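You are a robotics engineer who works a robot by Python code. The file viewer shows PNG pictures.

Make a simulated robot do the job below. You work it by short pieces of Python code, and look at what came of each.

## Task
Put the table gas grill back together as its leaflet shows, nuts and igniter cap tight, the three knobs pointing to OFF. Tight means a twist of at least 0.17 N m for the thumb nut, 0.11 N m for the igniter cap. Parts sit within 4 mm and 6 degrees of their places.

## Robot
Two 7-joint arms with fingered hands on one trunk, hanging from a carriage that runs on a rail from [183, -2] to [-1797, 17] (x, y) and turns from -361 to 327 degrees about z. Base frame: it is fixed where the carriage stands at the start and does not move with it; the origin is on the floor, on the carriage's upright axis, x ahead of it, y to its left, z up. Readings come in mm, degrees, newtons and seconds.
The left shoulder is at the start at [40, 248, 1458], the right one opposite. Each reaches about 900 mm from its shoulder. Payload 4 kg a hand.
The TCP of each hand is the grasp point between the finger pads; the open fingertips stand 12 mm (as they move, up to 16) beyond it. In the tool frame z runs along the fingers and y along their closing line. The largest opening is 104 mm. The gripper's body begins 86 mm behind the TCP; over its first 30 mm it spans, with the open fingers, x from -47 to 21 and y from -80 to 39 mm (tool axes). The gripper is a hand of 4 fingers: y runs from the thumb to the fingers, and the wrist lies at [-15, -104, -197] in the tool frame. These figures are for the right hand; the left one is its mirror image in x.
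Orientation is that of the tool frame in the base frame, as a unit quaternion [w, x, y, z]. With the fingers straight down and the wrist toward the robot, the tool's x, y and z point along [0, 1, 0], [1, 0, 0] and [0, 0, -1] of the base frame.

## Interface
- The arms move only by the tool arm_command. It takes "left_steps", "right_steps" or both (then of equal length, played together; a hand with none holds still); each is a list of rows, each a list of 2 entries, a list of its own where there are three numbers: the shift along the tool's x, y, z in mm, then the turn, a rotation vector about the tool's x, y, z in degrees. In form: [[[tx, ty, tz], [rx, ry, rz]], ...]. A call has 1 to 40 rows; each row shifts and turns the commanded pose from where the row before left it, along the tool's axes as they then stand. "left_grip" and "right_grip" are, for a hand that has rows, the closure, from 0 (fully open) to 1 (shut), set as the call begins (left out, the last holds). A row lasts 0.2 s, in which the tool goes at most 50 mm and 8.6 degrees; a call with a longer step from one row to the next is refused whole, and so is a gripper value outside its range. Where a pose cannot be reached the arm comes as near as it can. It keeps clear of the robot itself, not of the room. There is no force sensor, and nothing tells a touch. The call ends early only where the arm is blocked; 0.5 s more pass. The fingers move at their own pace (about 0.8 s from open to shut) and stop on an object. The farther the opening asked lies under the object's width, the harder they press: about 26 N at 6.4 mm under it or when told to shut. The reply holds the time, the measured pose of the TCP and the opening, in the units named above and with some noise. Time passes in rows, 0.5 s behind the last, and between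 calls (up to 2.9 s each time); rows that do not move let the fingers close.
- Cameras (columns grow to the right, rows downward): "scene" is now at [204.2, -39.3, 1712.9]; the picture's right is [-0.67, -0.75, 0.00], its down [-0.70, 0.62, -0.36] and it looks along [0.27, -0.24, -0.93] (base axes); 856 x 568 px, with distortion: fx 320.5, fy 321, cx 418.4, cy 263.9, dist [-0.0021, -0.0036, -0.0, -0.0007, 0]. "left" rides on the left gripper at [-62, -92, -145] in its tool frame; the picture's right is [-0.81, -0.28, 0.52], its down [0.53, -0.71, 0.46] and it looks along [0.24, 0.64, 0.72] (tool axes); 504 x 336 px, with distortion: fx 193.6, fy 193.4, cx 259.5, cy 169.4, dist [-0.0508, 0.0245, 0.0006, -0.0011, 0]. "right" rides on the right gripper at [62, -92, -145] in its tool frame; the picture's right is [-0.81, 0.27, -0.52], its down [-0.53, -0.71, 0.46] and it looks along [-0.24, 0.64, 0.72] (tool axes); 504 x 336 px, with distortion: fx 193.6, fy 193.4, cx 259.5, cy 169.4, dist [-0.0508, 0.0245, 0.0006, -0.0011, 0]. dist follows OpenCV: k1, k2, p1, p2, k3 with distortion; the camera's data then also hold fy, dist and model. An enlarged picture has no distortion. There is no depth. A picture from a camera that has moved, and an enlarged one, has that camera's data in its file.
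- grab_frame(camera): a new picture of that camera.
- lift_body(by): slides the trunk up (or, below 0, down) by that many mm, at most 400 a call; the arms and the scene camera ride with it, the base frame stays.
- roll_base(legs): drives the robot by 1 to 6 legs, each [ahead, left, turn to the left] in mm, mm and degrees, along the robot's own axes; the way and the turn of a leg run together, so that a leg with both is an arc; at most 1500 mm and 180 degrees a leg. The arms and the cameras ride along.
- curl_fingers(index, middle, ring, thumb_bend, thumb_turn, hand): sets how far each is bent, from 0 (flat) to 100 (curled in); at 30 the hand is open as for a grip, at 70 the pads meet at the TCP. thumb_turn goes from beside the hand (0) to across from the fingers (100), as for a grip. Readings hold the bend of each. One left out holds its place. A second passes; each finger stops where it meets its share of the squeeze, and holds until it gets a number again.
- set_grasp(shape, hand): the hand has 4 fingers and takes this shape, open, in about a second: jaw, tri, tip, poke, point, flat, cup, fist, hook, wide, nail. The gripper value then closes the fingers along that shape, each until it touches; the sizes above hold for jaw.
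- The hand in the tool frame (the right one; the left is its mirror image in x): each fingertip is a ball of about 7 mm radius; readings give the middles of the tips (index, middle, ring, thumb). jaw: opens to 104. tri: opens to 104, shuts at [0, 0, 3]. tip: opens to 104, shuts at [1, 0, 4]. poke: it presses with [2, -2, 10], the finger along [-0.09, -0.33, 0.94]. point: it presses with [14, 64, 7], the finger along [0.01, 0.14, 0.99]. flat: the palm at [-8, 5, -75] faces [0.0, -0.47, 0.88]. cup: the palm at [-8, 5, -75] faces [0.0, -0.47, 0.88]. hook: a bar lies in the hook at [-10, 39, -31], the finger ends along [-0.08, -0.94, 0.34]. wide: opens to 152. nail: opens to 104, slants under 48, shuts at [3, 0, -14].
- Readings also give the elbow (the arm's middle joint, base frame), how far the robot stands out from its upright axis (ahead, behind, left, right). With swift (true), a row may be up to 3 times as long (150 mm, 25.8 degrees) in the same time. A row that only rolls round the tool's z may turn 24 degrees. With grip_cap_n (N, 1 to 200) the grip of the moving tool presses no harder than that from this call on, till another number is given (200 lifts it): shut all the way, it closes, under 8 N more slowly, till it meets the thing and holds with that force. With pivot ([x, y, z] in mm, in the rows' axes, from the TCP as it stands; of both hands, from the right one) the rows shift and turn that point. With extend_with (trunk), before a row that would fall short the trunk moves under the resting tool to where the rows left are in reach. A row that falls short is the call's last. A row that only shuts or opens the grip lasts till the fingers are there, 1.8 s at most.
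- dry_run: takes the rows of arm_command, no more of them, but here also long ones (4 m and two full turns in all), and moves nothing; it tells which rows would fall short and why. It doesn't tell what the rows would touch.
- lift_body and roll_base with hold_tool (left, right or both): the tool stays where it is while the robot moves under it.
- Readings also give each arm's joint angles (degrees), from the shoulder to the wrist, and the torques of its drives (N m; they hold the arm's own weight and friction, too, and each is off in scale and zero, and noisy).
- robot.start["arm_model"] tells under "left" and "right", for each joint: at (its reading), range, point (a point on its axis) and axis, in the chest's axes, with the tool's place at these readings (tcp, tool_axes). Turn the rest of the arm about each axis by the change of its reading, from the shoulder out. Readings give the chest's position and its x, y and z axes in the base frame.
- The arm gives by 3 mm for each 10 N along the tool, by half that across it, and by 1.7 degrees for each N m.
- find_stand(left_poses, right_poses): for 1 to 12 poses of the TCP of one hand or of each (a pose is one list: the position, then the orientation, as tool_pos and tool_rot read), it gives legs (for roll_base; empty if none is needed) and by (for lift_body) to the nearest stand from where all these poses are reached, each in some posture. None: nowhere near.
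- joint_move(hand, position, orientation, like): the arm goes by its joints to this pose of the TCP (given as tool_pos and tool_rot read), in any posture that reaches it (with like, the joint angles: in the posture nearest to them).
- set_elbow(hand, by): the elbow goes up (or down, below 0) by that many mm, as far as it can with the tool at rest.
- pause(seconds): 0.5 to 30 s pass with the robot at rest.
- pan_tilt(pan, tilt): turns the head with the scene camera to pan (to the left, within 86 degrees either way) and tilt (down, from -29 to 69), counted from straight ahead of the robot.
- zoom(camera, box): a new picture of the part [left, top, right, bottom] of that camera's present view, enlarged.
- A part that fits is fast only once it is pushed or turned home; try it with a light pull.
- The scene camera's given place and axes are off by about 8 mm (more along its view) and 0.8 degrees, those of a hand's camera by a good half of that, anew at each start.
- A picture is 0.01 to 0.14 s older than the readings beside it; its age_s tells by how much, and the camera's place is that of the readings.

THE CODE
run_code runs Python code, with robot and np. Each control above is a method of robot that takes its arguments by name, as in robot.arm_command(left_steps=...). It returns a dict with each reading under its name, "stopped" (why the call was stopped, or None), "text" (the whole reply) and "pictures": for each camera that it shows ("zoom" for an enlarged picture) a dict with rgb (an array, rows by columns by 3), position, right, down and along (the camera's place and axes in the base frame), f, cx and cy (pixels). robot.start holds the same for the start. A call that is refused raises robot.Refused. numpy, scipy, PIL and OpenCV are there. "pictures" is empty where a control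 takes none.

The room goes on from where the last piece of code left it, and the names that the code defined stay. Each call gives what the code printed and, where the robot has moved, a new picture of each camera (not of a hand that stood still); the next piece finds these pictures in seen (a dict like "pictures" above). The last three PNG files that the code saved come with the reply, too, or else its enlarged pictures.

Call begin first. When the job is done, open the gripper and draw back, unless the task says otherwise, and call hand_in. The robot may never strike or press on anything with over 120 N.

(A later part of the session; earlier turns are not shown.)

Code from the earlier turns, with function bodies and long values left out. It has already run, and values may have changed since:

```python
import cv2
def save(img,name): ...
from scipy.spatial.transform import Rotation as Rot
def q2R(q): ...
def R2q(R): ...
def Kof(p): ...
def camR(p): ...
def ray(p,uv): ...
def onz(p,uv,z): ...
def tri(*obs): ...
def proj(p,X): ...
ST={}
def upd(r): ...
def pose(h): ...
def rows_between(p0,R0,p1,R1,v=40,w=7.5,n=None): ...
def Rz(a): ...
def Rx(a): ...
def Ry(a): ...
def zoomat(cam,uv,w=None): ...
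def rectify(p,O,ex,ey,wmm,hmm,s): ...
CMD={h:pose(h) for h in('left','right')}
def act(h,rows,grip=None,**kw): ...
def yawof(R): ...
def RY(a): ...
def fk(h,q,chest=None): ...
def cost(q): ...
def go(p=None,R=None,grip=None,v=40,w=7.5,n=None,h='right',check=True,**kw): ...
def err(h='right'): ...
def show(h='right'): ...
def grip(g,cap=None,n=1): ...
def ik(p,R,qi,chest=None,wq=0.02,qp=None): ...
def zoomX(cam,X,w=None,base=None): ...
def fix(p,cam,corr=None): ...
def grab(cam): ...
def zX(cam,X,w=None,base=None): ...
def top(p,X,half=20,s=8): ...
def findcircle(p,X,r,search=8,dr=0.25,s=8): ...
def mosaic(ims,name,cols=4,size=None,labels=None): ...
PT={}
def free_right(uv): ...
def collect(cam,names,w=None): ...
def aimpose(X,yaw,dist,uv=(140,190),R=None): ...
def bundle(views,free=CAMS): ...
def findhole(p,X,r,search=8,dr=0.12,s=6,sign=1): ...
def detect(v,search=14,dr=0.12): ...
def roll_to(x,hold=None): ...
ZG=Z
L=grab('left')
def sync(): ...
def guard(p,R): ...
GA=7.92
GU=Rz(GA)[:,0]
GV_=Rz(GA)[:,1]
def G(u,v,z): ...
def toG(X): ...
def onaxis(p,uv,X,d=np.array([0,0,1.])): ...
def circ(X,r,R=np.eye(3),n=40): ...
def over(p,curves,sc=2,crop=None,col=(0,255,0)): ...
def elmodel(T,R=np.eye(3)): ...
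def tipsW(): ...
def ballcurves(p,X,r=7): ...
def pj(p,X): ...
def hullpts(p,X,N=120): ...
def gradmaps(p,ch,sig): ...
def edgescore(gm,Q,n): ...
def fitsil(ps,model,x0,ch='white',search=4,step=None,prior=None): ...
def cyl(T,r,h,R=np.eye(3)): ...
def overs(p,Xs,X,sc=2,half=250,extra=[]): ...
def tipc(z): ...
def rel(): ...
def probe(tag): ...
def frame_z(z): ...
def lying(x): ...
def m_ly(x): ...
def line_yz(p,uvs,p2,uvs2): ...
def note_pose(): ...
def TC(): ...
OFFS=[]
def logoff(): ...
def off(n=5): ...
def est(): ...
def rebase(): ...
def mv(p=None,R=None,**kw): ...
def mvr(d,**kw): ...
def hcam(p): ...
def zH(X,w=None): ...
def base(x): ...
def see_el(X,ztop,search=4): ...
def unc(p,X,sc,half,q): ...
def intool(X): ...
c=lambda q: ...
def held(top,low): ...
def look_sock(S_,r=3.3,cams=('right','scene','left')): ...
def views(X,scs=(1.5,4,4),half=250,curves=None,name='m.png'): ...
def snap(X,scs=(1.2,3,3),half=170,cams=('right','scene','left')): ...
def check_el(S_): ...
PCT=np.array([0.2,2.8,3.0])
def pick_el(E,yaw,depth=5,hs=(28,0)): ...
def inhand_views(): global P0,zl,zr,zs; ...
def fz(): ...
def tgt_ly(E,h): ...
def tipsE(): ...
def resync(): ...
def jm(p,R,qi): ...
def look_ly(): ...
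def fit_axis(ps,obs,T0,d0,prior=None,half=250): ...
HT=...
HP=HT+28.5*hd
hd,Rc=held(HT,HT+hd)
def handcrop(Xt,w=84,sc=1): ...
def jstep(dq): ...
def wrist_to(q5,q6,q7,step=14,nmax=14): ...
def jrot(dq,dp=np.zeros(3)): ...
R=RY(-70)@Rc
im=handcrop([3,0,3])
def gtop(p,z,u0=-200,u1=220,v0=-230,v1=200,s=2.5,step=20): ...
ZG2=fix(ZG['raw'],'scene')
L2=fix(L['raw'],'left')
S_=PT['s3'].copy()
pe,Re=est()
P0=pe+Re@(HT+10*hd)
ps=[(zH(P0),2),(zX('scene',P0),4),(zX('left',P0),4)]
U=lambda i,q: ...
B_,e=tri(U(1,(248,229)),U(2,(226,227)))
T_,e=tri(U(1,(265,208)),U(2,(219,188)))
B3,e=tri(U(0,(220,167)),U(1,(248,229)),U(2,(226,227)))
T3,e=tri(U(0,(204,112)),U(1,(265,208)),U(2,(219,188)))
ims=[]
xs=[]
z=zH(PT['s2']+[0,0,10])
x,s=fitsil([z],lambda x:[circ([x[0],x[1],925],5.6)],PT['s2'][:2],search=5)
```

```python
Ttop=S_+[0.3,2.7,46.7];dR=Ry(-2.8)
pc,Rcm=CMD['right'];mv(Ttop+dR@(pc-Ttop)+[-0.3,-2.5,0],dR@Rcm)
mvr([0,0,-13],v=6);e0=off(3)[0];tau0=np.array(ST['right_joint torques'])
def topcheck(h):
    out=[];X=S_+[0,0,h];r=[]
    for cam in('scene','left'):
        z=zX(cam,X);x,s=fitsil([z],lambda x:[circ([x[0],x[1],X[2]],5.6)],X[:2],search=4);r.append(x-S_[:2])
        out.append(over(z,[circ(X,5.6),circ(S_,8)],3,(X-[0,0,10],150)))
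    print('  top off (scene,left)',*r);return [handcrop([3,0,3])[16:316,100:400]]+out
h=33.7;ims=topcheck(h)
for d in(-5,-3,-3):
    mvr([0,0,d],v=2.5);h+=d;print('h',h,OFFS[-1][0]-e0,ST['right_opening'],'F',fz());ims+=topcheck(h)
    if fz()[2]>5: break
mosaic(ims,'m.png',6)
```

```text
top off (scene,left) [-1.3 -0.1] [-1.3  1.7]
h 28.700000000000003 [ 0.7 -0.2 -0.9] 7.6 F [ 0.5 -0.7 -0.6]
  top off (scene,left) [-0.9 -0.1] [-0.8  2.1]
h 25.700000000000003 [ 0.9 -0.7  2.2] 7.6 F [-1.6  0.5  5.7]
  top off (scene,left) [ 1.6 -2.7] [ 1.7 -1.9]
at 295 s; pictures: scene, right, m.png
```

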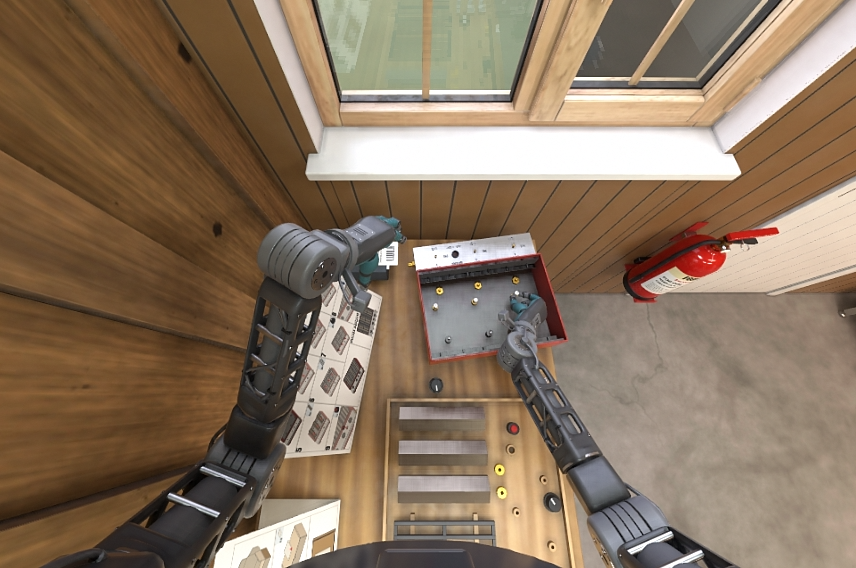

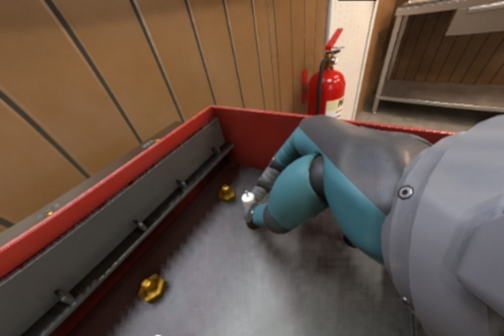

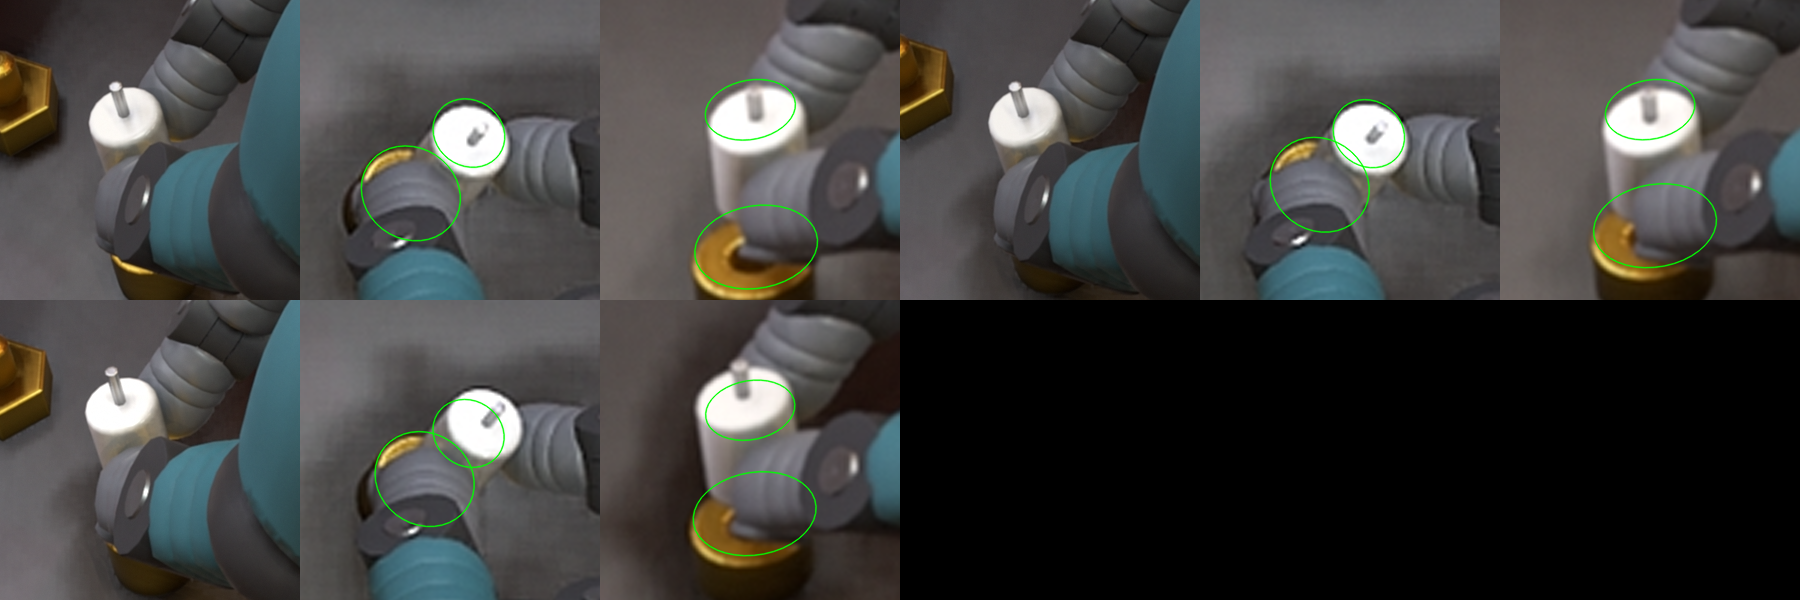

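```python
OFFS.pop()
mvr([0,0,6],v=3);h+=6;ims=topcheck(h)
Ttop=S_+[0,-1,h];dR=Rx(2.7)
pc,Rcm=CMD['right'];mv(Ttop+dR@(pc-Ttop)+[0,1.4,0],dR@Rcm);ims+=topcheck(h)
tau0=np.array(ST['right_joint torques'])
for d in(-3,-2,-2,-2):
    mvr([0,0,d],v=2.5);h+=d;print('h',h,OFFS[-1][0]-e0,ST['right_opening'],'F',fz());ims+=topcheck(h)
    if fz()[2]>5: break
mosaic(ims,'m.png',6)
```

```text
top off (scene,left) [ 0.5 -2.1] [0.6 0.1]
  top off (scene,left) [ 0.3 -0.9] [0.3 1.2]
h 28.700000000000003 [ 0.7 -1.4 -0.3] 4.2 F [-2.5  0.8  2.2]
  top off (scene,left) [1.1 0.1] [1.  2.4]
h 26.700000000000003 [ 1.2 -1.4  0.3] 4.2 F [-3.1  0.4  2.8]
  top off (scene,left) [0.5 0.3] [0.6 2.5]
h 24.700000000000003 [ 2.6 -1.5 -0. ] 4.2 F [-2.5  0.6  2.4]
  top off (scene,left) [2.1 0.4] [2.2 2.6]
h 22.700000000000003 [ 1.4 -0.4  1.1] 4.2 F [-2.8  0.3  3.9]
  top off (scene,left) [1.7 1.2] [1.7 3. ]
at 299 s; pictures: scene, right, m.png
```

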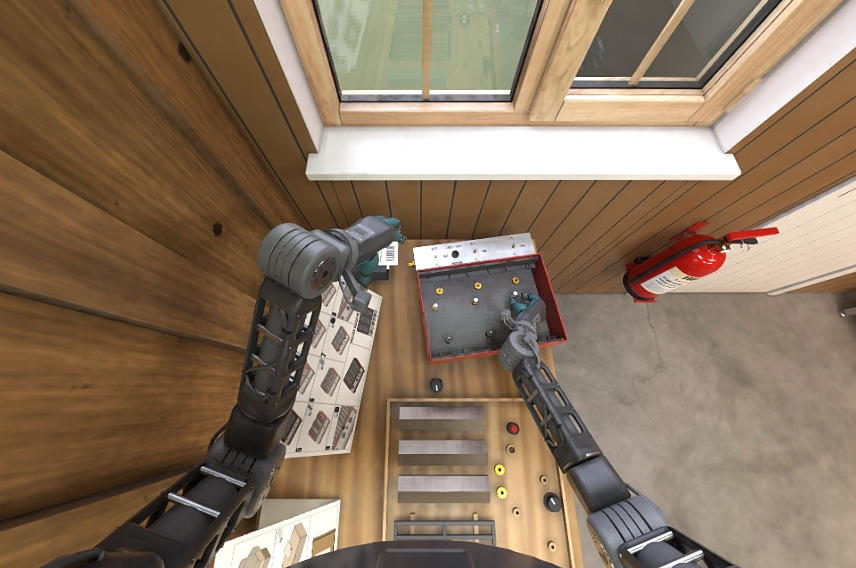

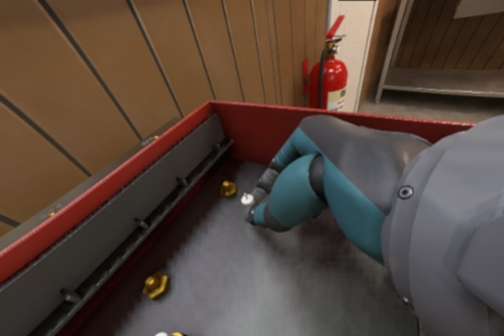

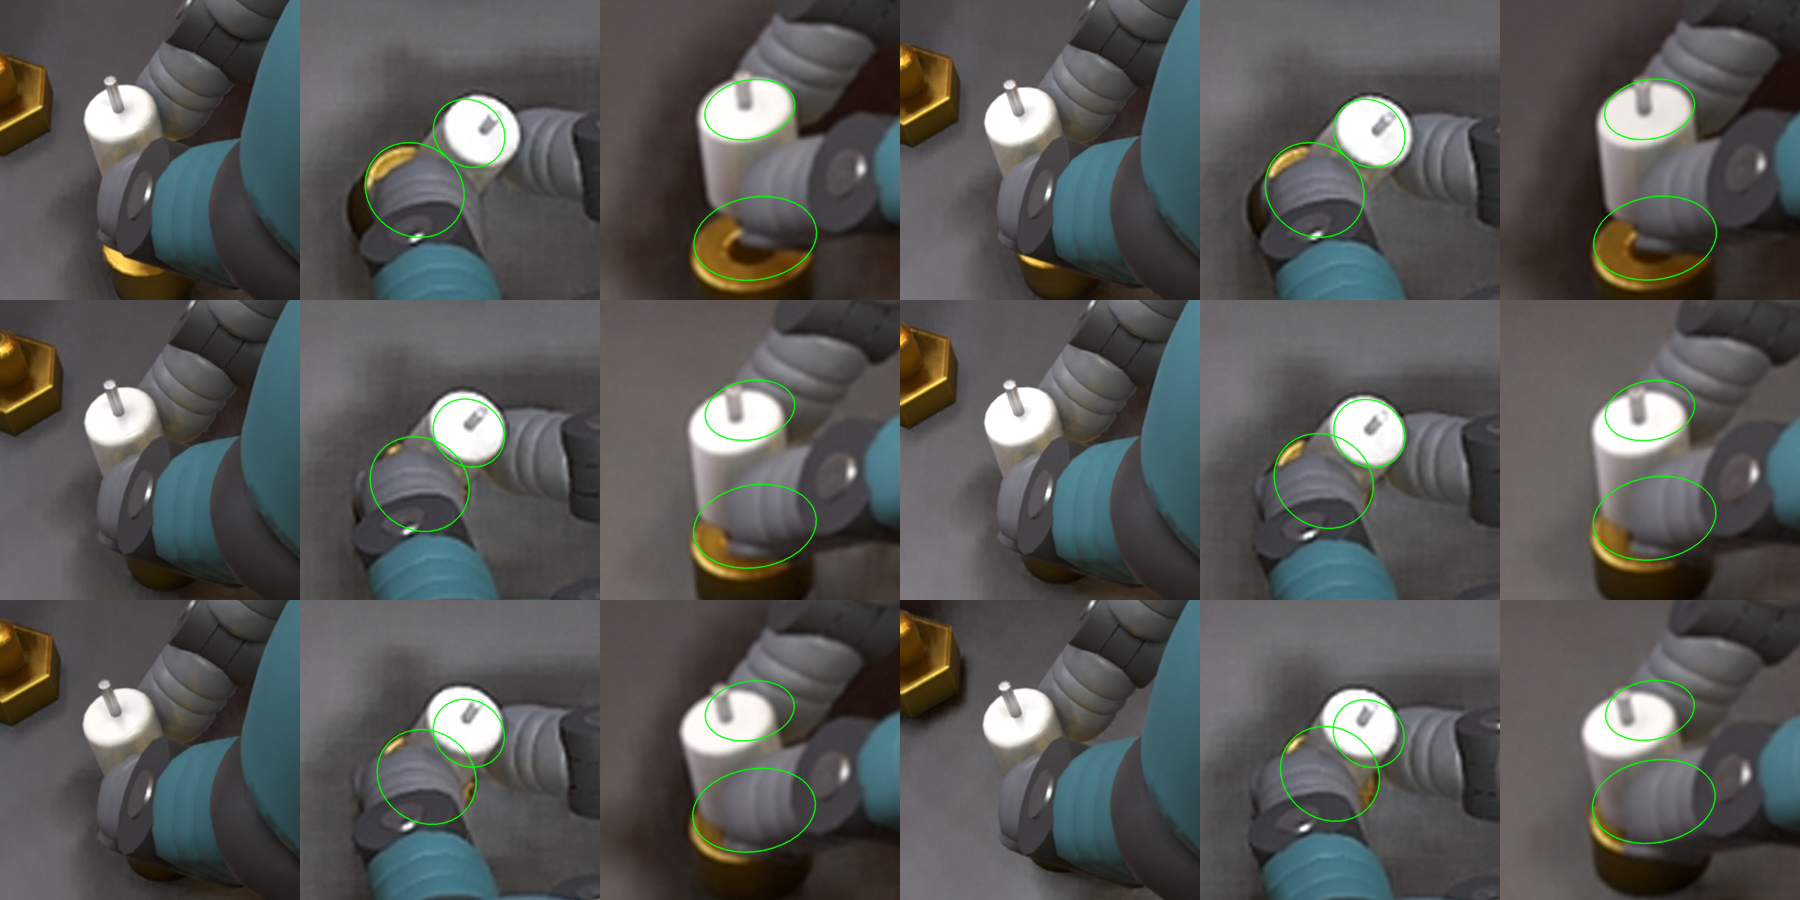

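```python
ims=[]
for d in([-1.8,-0.3,-1],[0,0,-1.5]):
    mvr(d,v=2.5);h+=d[2];print('h',h,OFFS[-1][0]-e0,ST['right_opening'],'F',fz());ims+=topcheck(20)
grip(0.76,n=3);OFFS[:]=[(e0,OFFS[-1][1])]*3
mvr([0,0,40],v=10);mvr([-10,0,90],v=25)
ims+=[cv2.resize(i,(300,300)) for i in check_el(PT['s3'])]
mosaic(ims,'m.png',3)
```

```text
h 21.700000000000003 [ 0.4 -1.  -0.5] 4.2 F [-0.3  0.7  0.3]
  top off (scene,left) [-0.7 -0.2] [-0.5  1.1]
h 20.200000000000003 [ 0.9 -1.8 -0.1] 4.3 F [-2.3  0.6  2.9]
  top off (scene,left) [-1.3 -0.1] [-1.2  1.8]
at 305 s; pictures: scene, right, m.png
```

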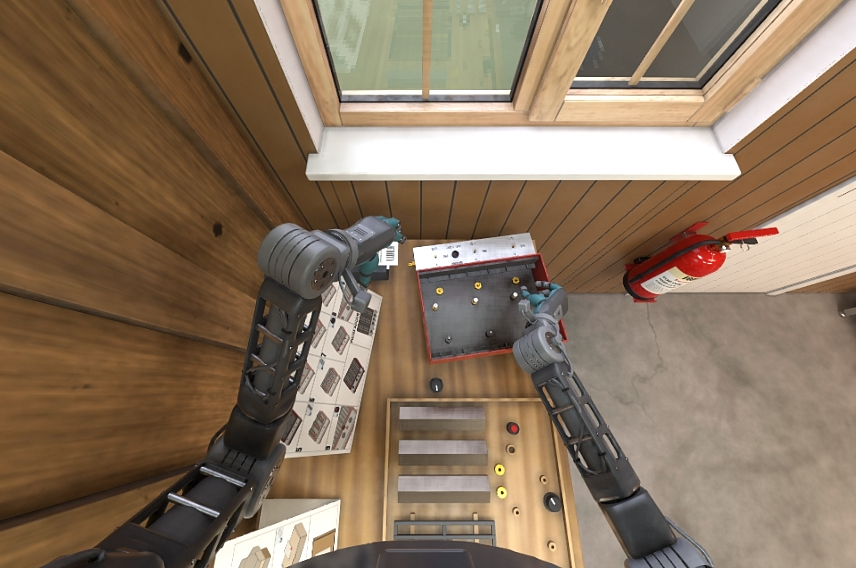

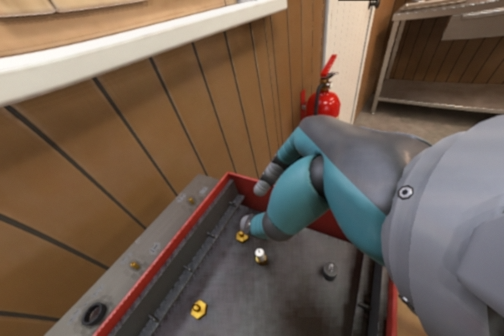

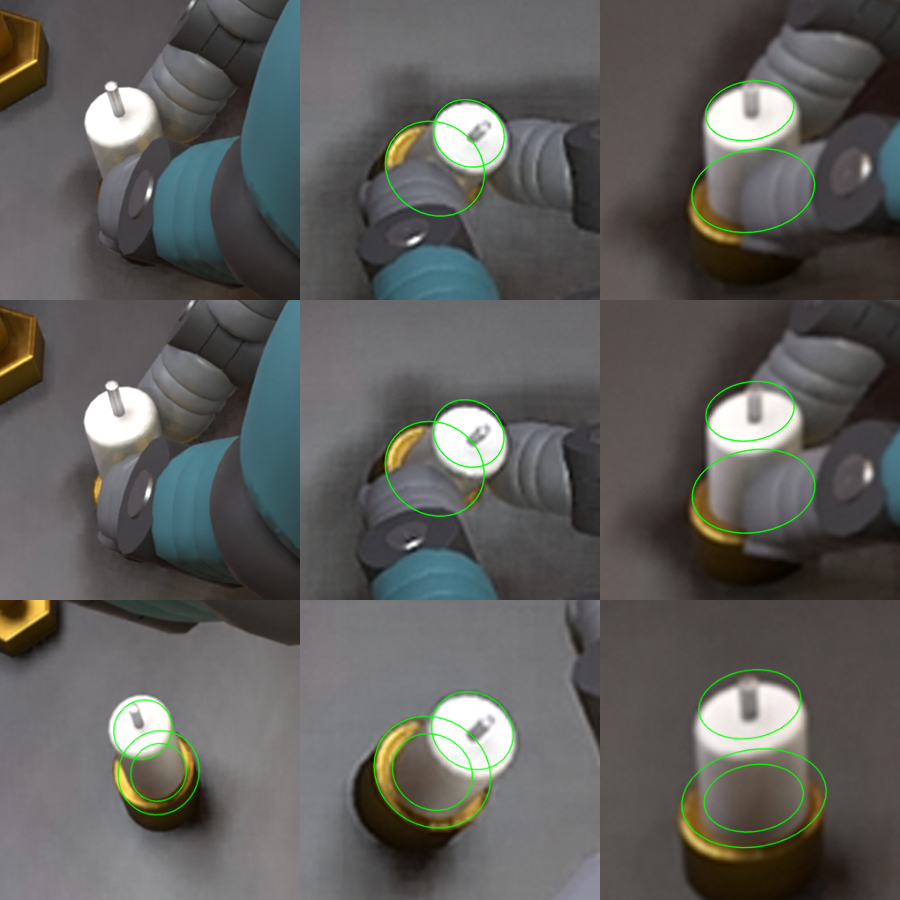

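```python
mv([280,-260,1060],RY(-30),w=6);mv([290,-270,1040],RY(GA))
upd(robot.set_grasp(shape='tri',hand='right'));grip(0.76,cap=8,n=2)
E3=PT['s3']+[0,0,20];R=RY(GA)
mv(E3+[0,0,60]-R@PCT,R,v=20);mv(E3+[0,0,30]-R@PCT,R,v=15)
En,s,zr=see_el(E3,925,5);print(En-E3,s)
assert np.linalg.norm(En-E3)<5
En=pick_el(En,GA,depth=6,hs=(12,0))
e0=off(3)[0];tau0=np.array(ST['right_joint torques'])
for d in(-1.5,-1.5,-1.5,-1):
    mvr([0,0,d],v=2.5);f=fz();print(OFFS[-1][0]-e0,'F',f)
    if f[2]>9: break
grip(0.74,n=3);OFFS[:]=[(e0,OFFS[-1][1])]*3
mvr([0,0,45],v=12);mvr([-40,-30,90],v=25)
save(np.vstack([np.hstack(check_el(PT[n])) for n in('s2','s3')]),'a.png')
```

```text
[ 1.1 -0.1 -0. ] 3.279854993470636
12 [ 307.4 -273.9  925. ] score 2.9 off pinch [ 0.7 -0.2  6.5] tool [304.5, -275.5, 934.3]
0 [ 306.1 -274.2  925. ] score 2.5 off pinch [ 0.2 -1.6 -5.8] tool [305.7, -275.0, 922.1]
closed 1.6 [[9.5, 8.6, 3.9], [-8.9, 8.4, 3.8], [-25.5, -7.2, -59.0], [-0.1, -9.1, 2.7]]
[-0.7 -0.3  1.4] F [-0.9 -0.2  1.9]
  ! tracking error [ 0.4 -0.8  3.8] at [ 305.2 -274.4  918.2]
[ 0.8 -0.1  2.3] F [-3.4 -0.1  7.2]
  ! tracking error [ 0.8 -0.8  4.9] at [ 305.2 -274.4  916.7]
[ 1.1 -0.   3.4] F [-5.1  0.  11.5]
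at 324 s; pictures: scene, right, m.png, a.png
```

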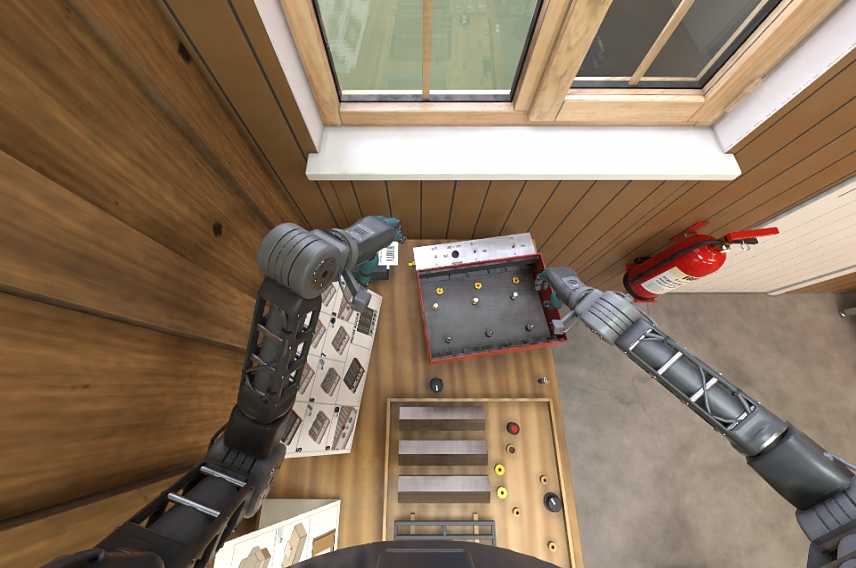

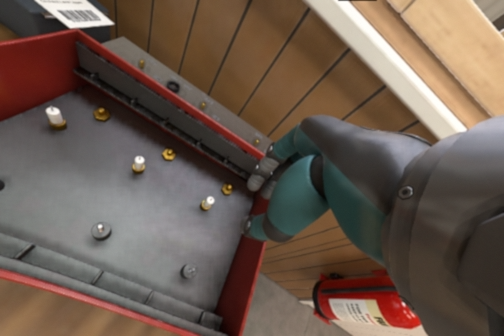

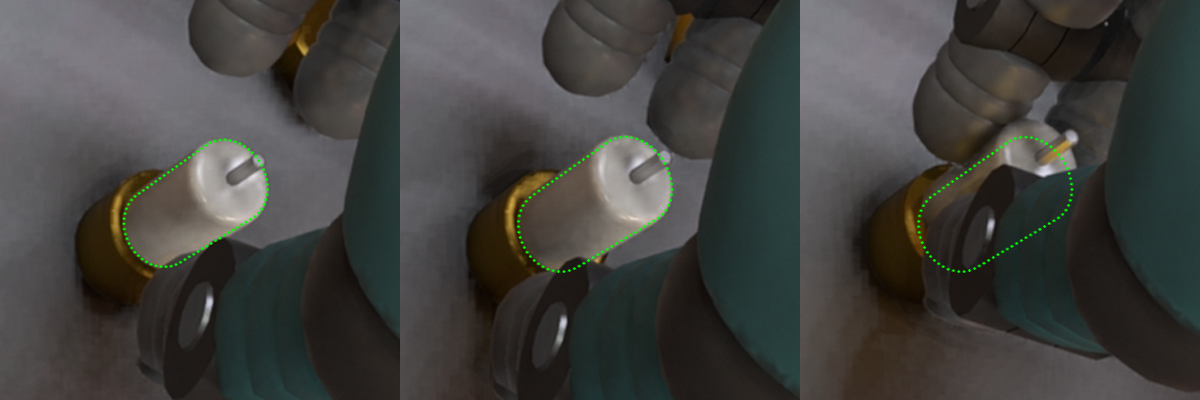

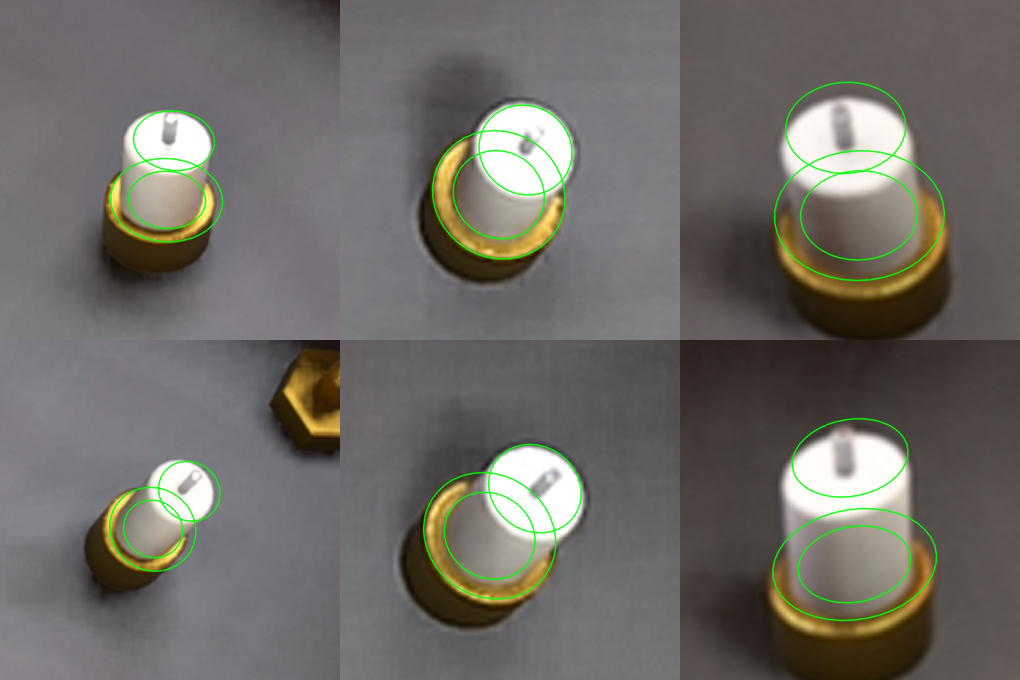

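```python
mv([262,-300,1030],RY(50))
J=G(47,-20,905);Sd=G(-92,-20,915)
MP={}
ims=[]
for nm,X in(('J',J),('S',Sd)):
    for cam,sc in(('right',2.2),('scene',4.5),('left',4.5)):
        z=zH(X) if cam=='right' else zX(cam,X);MP[nm,cam]=(z,X,sc);ims.append(over(z,[],sc,(X,220)))
mosaic(ims,'m.png',3)
for n in('s2',):
    z=zH(PT[n]+[0,0,20]);x,s=fitsil([z],lambda x:[circ([x[0],x[1],925],5.8)],PT[n][:2],search=4);print('hand bias',x-PT[n][:2],s)
```

```text
hand bias [-1.6 -1.1] 5.059213099721339
at 326 s; pictures: scene, right, m.png
```

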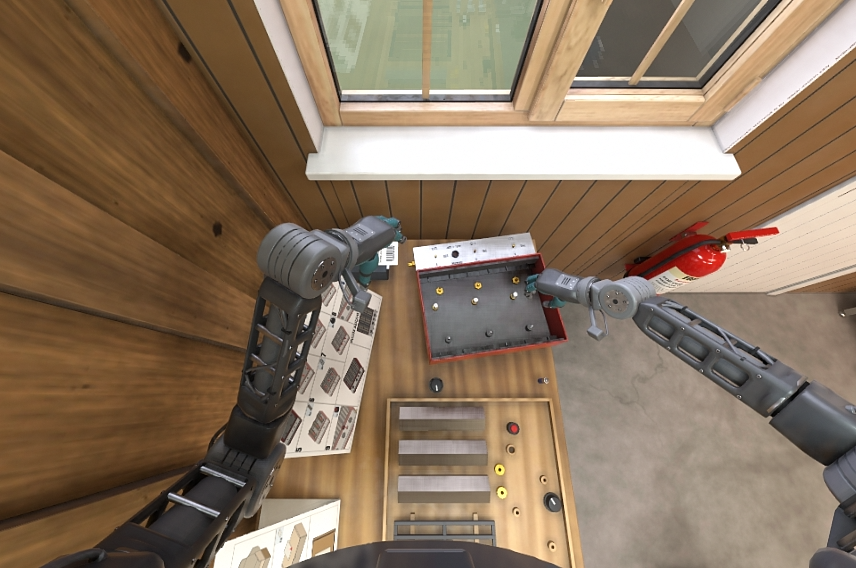

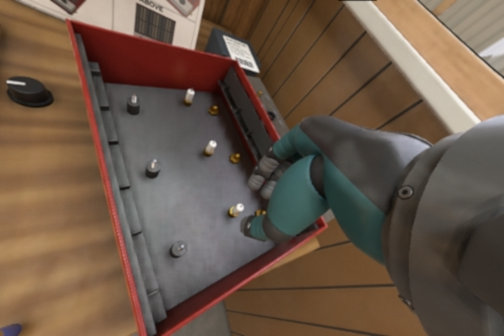

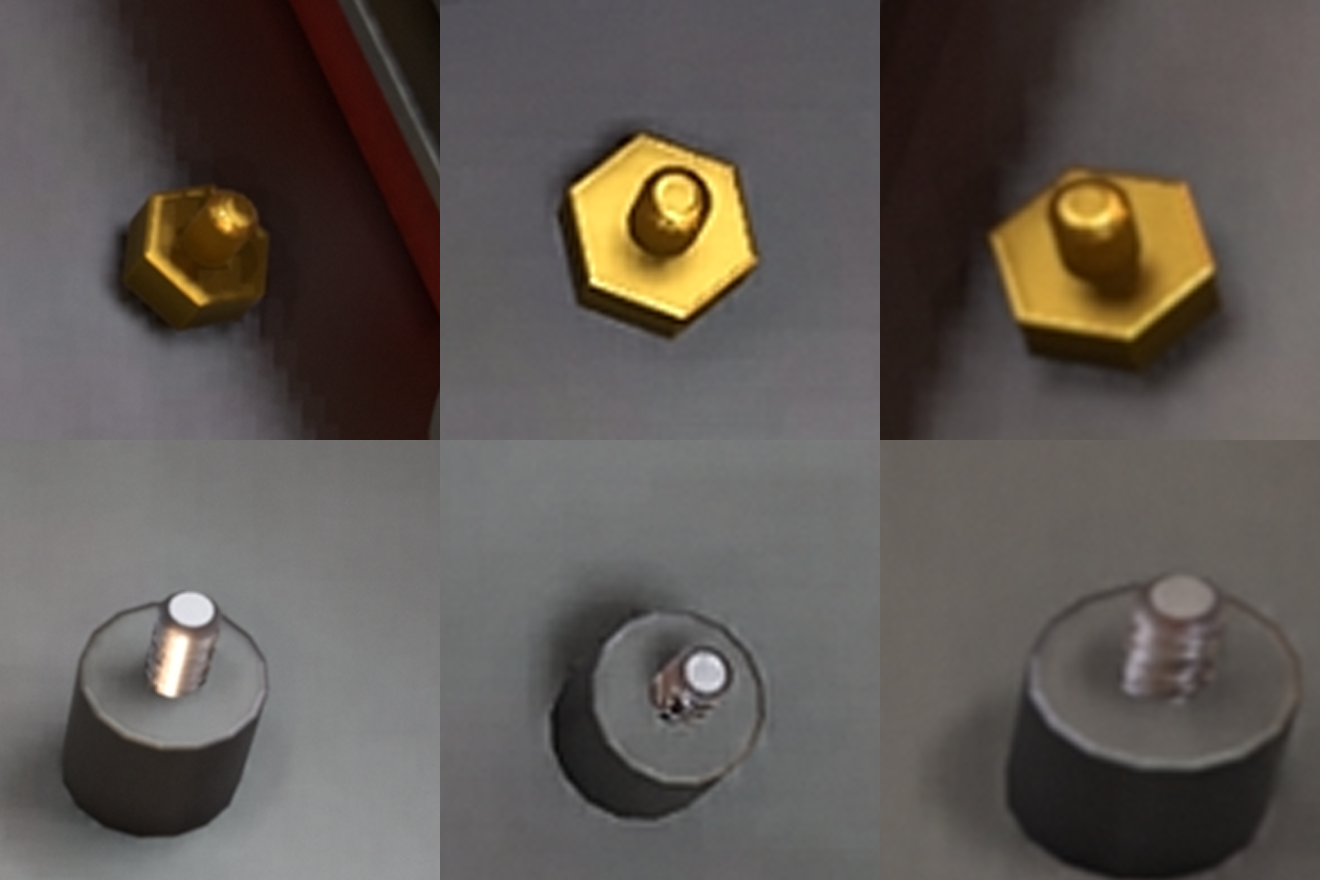

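```python
BIAS={'right':np.array([-1.6,-1.1,0]),'scene':np.array([0,.3,0]),'left':np.array([0,1.4,0])}
def tri3(nm,qs,half=220):
    obs=[]
    for cam,q in zip(('right','scene','left'),qs):
        if q is None: continue
        z,X,sc=MP[nm,cam];z2=dict(z);z2['position']=z['position']-BIAS[cam];obs.append((z2,unc(z,X,sc,half,q)))
    return tri(*obs)
for lab,nm,qs in [('jet top','J',[(232,207),(236,189),(203,201)]),('hex top','J',[(206,247),(223,225),(223,252)]),('stud top','S',[(191,168),(265,231),(301,155)]),('post top','S',[(173,235),(239,257),(285,236)]),('post foot','S',[(157,322),(195,295),(265,353)])]:
    X,e=tri3(nm,qs);print(lab,toG(X),e)
mv([200,-280,1070],RY(20))
base(-760)
F=grab('scene');Z=zX('scene',[-520,-275,880],base=F);ZB=Z;save(Z['rgb'],'a.png')
im=top(Z,[-520,-275,882],110,4.5);save(im,'b.png')
```

```text
jet top [ 47.7 -20.5 911. ] [0.7 1.  0.3]
hex top [ 47.5 -20.9 900.5] [0.2 0.6 0.7]
stud top [-95.7 -20.5 930.4] [0.5 0.2 0.5]
post top [-96.  -20.6 916.2] [0.5 0.3 0.6]
post foot [-96.1 -20.4 895.2] [1.2 0.2 1.1]
base [-764.6    6.8 1562.8] hd -0.32 [526.0, 94.0, 338.0, 623.0]
at 331 s; pictures: scene, right, left, a.png, b.png
```

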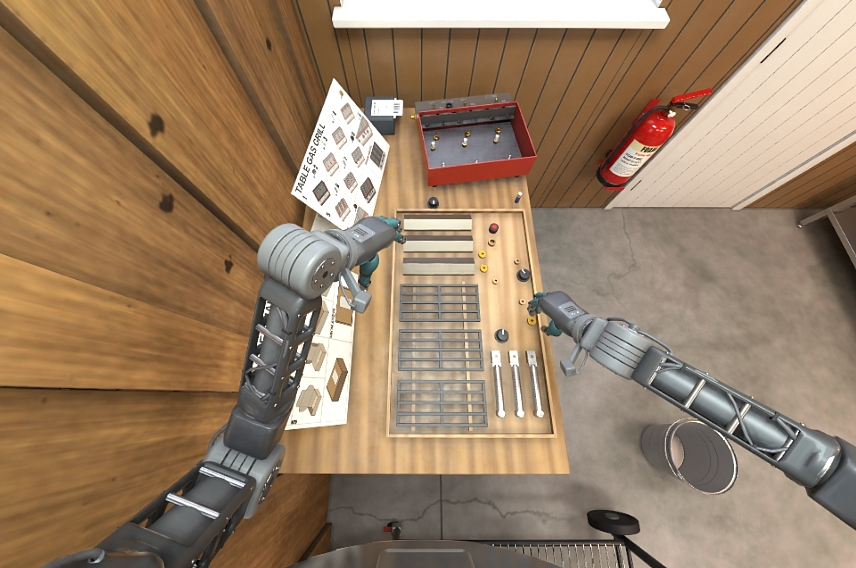

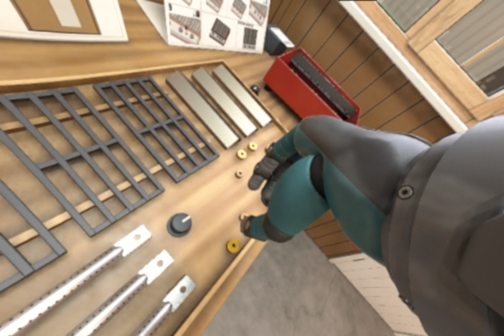

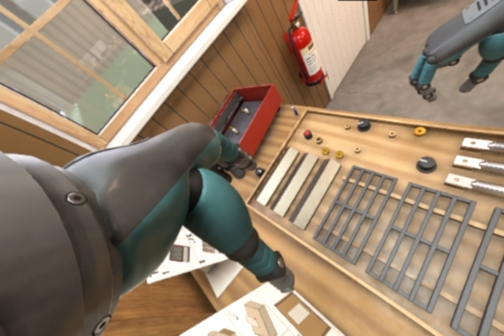

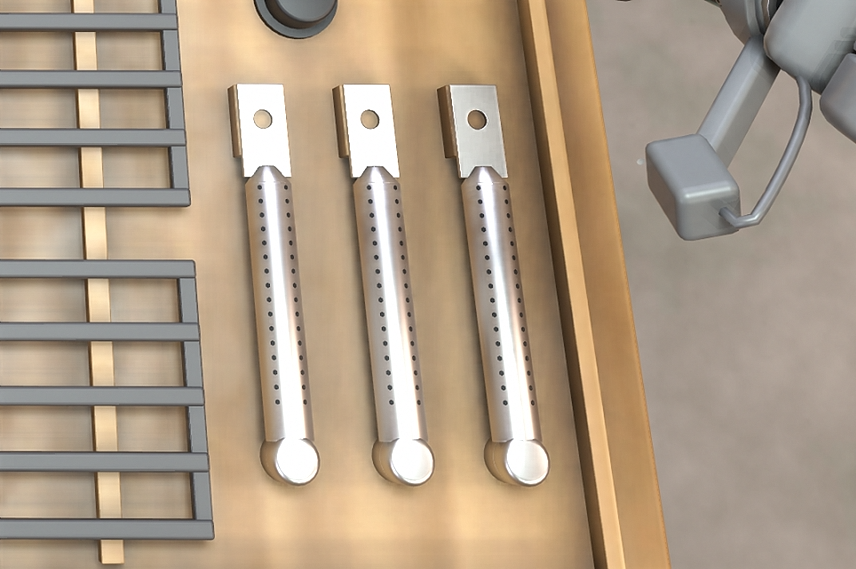

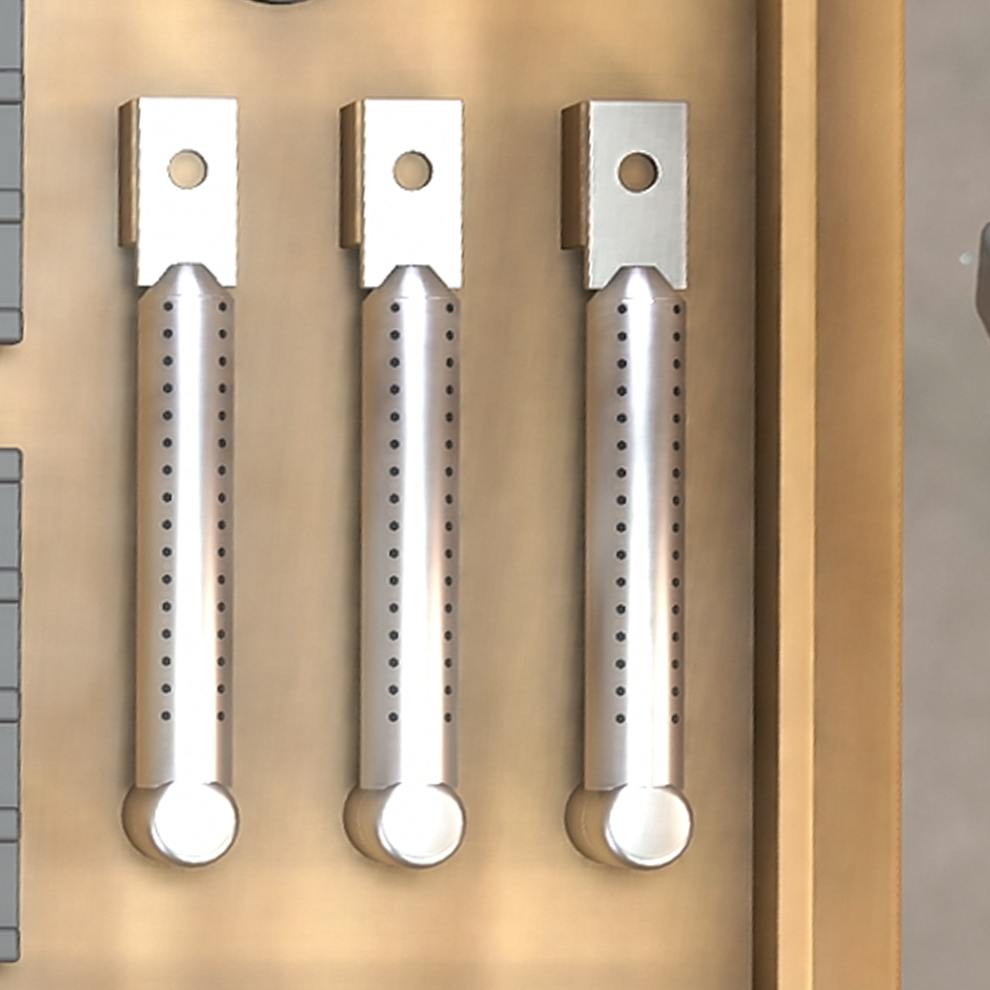

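```python
p,R=aimpose([-520,-300,882],60,270,uv=(140,110));p[2]=max(p[2],940);print(p)
mv([p[0],p[1],1020],R);mv(p,R,v=25);show()
HA=[-447,-305,886];CA=[-592,-305,890]
ims=[]
for nm,X in(('H',HA),('C',CA)):
    for cam,sc in(('right',1.5),('scene',3)):
        z=zH(X) if cam=='right' else zX(cam,X);MP[nm,cam]=(z,X,sc);ims.append(over(z,[],sc,(X,240)))
mosaic(ims,'m.png',2)
z=zH([-520,-290,882],230);save(cv2.resize(z['rgb'],None,fx=2,fy=2,interpolation=cv2.INTER_CUBIC),'a.png')
z=zH(PT['nut3']);print('hand bias',findhole(z,PT['nut3'],3.6,5,.04)[0]-PT['nut3'])
z=zX('scene',PT['nut3']);print('scene bias',findhole(z,PT['nut3'],3.6,5,.04)[0]-PT['nut3'])
```

```text
[-417.  -432.4  940. ]
t 334.6 pos [-418.1 -432.4  940. ] yaw 59.7 err [-1.1  0.   0. ] [-0.14, -0.08, -0.27] open 27.1 q [8.0, 64.5, -54.5, 73.1, 131.7, -33.8, -103.6] elb [-689.3, -524.7, 1405.6]
hand bias [-0.4  3.2  0. ]
scene bias [-0.3  1.6  0. ]
at 335 s; pictures: scene, right, m.png, a.png
```

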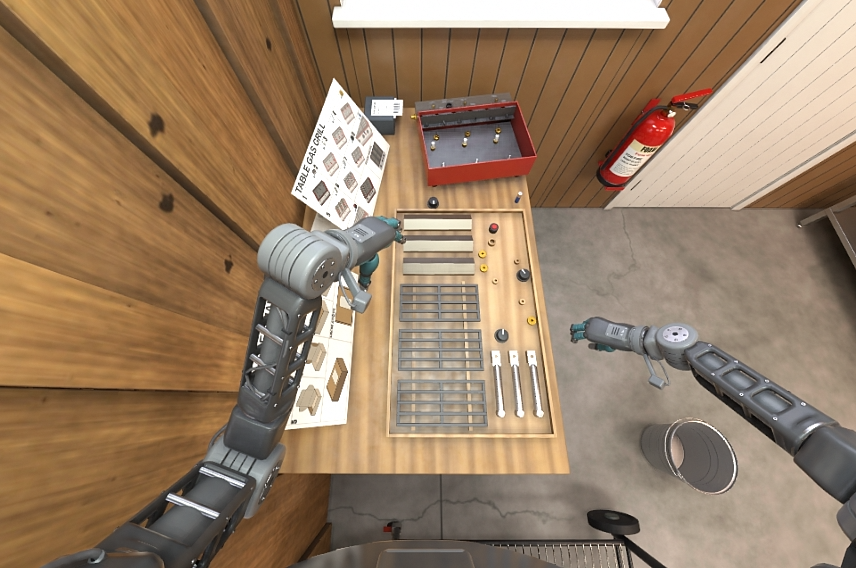

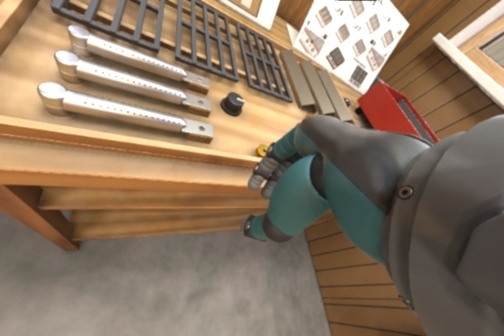

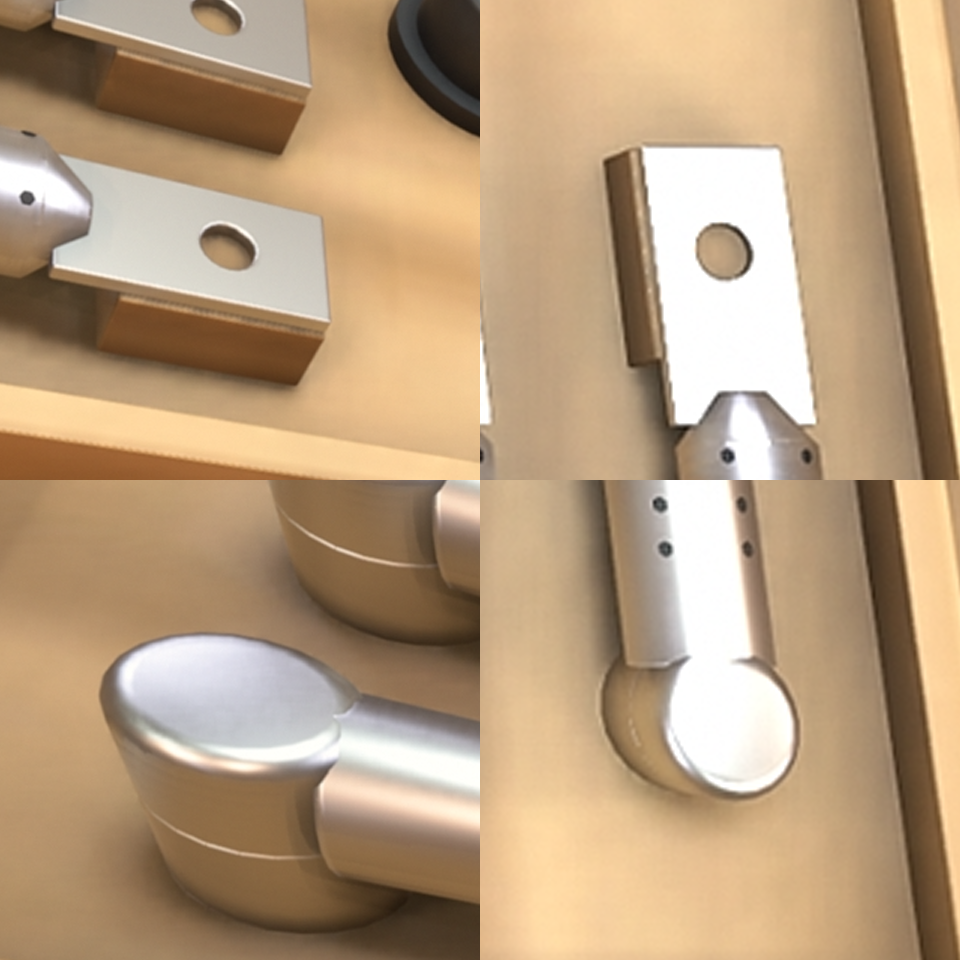

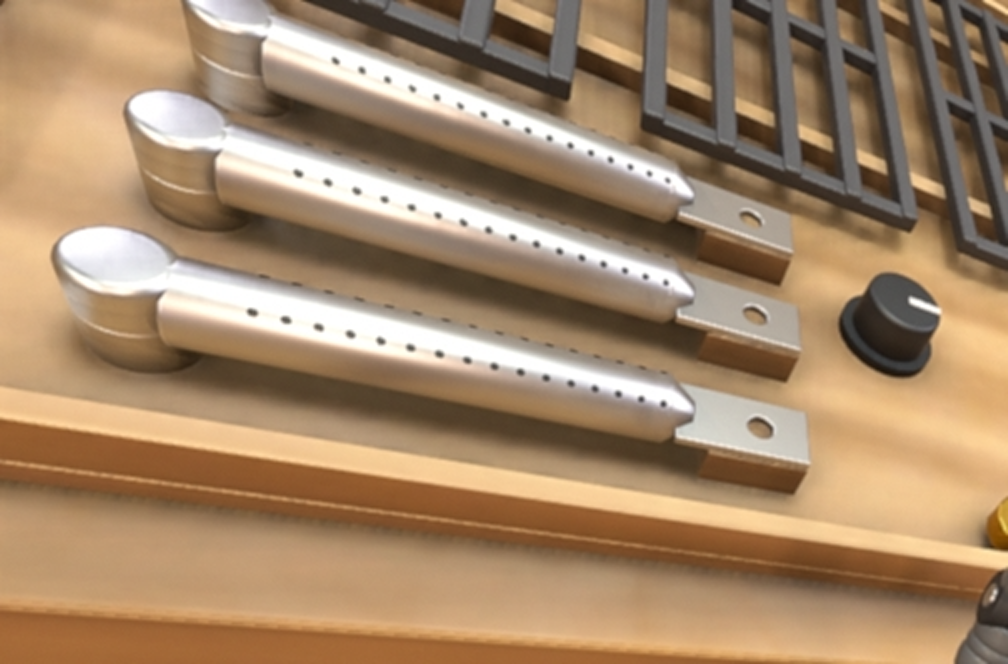

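```python
BIAS={'right':np.array([-0.4,3.2,0]),'scene':np.array([-0.3,1.6,0]),'left':np.zeros(3)}
for lab,nm,qs in [('hole','H',[(229,247),(244,251),None]),('cup top','C',[(228,217),(255,246),None])]:
    X,e=tri3(nm,qs,240);print(lab,X,e)
ZTAB=885.8;ZCUP=895.5;ZTUBE=884.4
BUR=[]
for hq,cq in(((262.5,118.5),(297,461)),((369.5,119),(412,461.5)),((477.5,120),(527,461.5))):
    H_=onz(ZB,hq,ZTAB)-BIAS['scene'];C_=onz(ZB,cq,ZCUP)-BIAS['scene'];BUR.append((H_,C_));d=H_-C_;print(H_,C_,np.hypot(*d[:2]).round(1),np.degrees(np.arctan2(d[1],d[0])).round(2))
mv([-440,-380,1020],RY(40));mv([-480,-260,1020],RY(-30))
base(-810)
def bgrip(i):
    H_,C_=BUR[i];d=(H_-C_)*[1,1,0];d/=np.linalg.norm(d);return np.r_[(H_-63.4*d)[:2],ZTUBE],np.degrees(np.arctan2(d[1],d[0]))
X,hd_=bgrip(0);R=RY(hd_-90);PCB=np.array([0,0.3,3.3])
grip(0.72,n=2)
mv(X+[0,0,120]-R@PCB,R);mv(X+[0,0,70]-R@PCB,R,v=20);mv(X+[0,0,35]-R@PCB,R,v=15);show();print(ST['right_fingertips'])
def see_tabhole(H_,search=5):
    z=zH(H_);P,r_,s,vis=findcircle(z,H_,4.2,search,0.08);return P,r_,s,vis,z
P,r_,s,vis,z=see_tabhole(BUR[0][0]);print(P-BUR[0][0],r_,s)
zt=zH(X+[0,0,15],130);tw=tipsE()
mosaic([cv2.resize(vis,(500,500)),over(zt,[[BUR[0][0]*[1,1,0]+[0,0,894.4],BUR[0][1]*[1,1,0]+[0,0,894.4]]]+[ballcurves(zt,tw[i]) for i in(0,1,3)],1.5)],'m.png')
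```

```text
hole [-447.8 -307.8  883.4] [0.2 0.2]
cup top [-592.2 -307.6  892.6] [0.1 0.1]
[-447.6 -207.4  885.8] [-591.9 -206.7  895.5] 144.4 -0.28
[-448.  -257.2  885.8] [-592.3 -256.4  895.5] 144.3 -0.3
[-448.6 -307.4  885.8] [-592.4 -306.2  895.5] 143.8 -0.48
base [-808.5    7.9 1563.1] hd -0.32 [526.0, 220.0, 338.0, 336.0]
t 346.1 pos [-511.7 -208.3  921.3] yaw -90.6 err [-0.7 -1.5 -1.4] [-0.0, -0.11, -0.29] open 28.6 q [-13.4, 4.9, -26.6, 88.7, -34.2, -93.2, 121.2] elb [-818.9, -255.2, 1240.7]
[[9.2, 21.6, 4.4], [-8.0, 22.4, 4.2], [-24.6, -7.1, -55.7], [0.0, -23.6, 3.8]]
[-0.6  1.9  0. ] 4.364000000000001 6.656427995934901
at 346 s; pictures: scene, right, left, m.png
```

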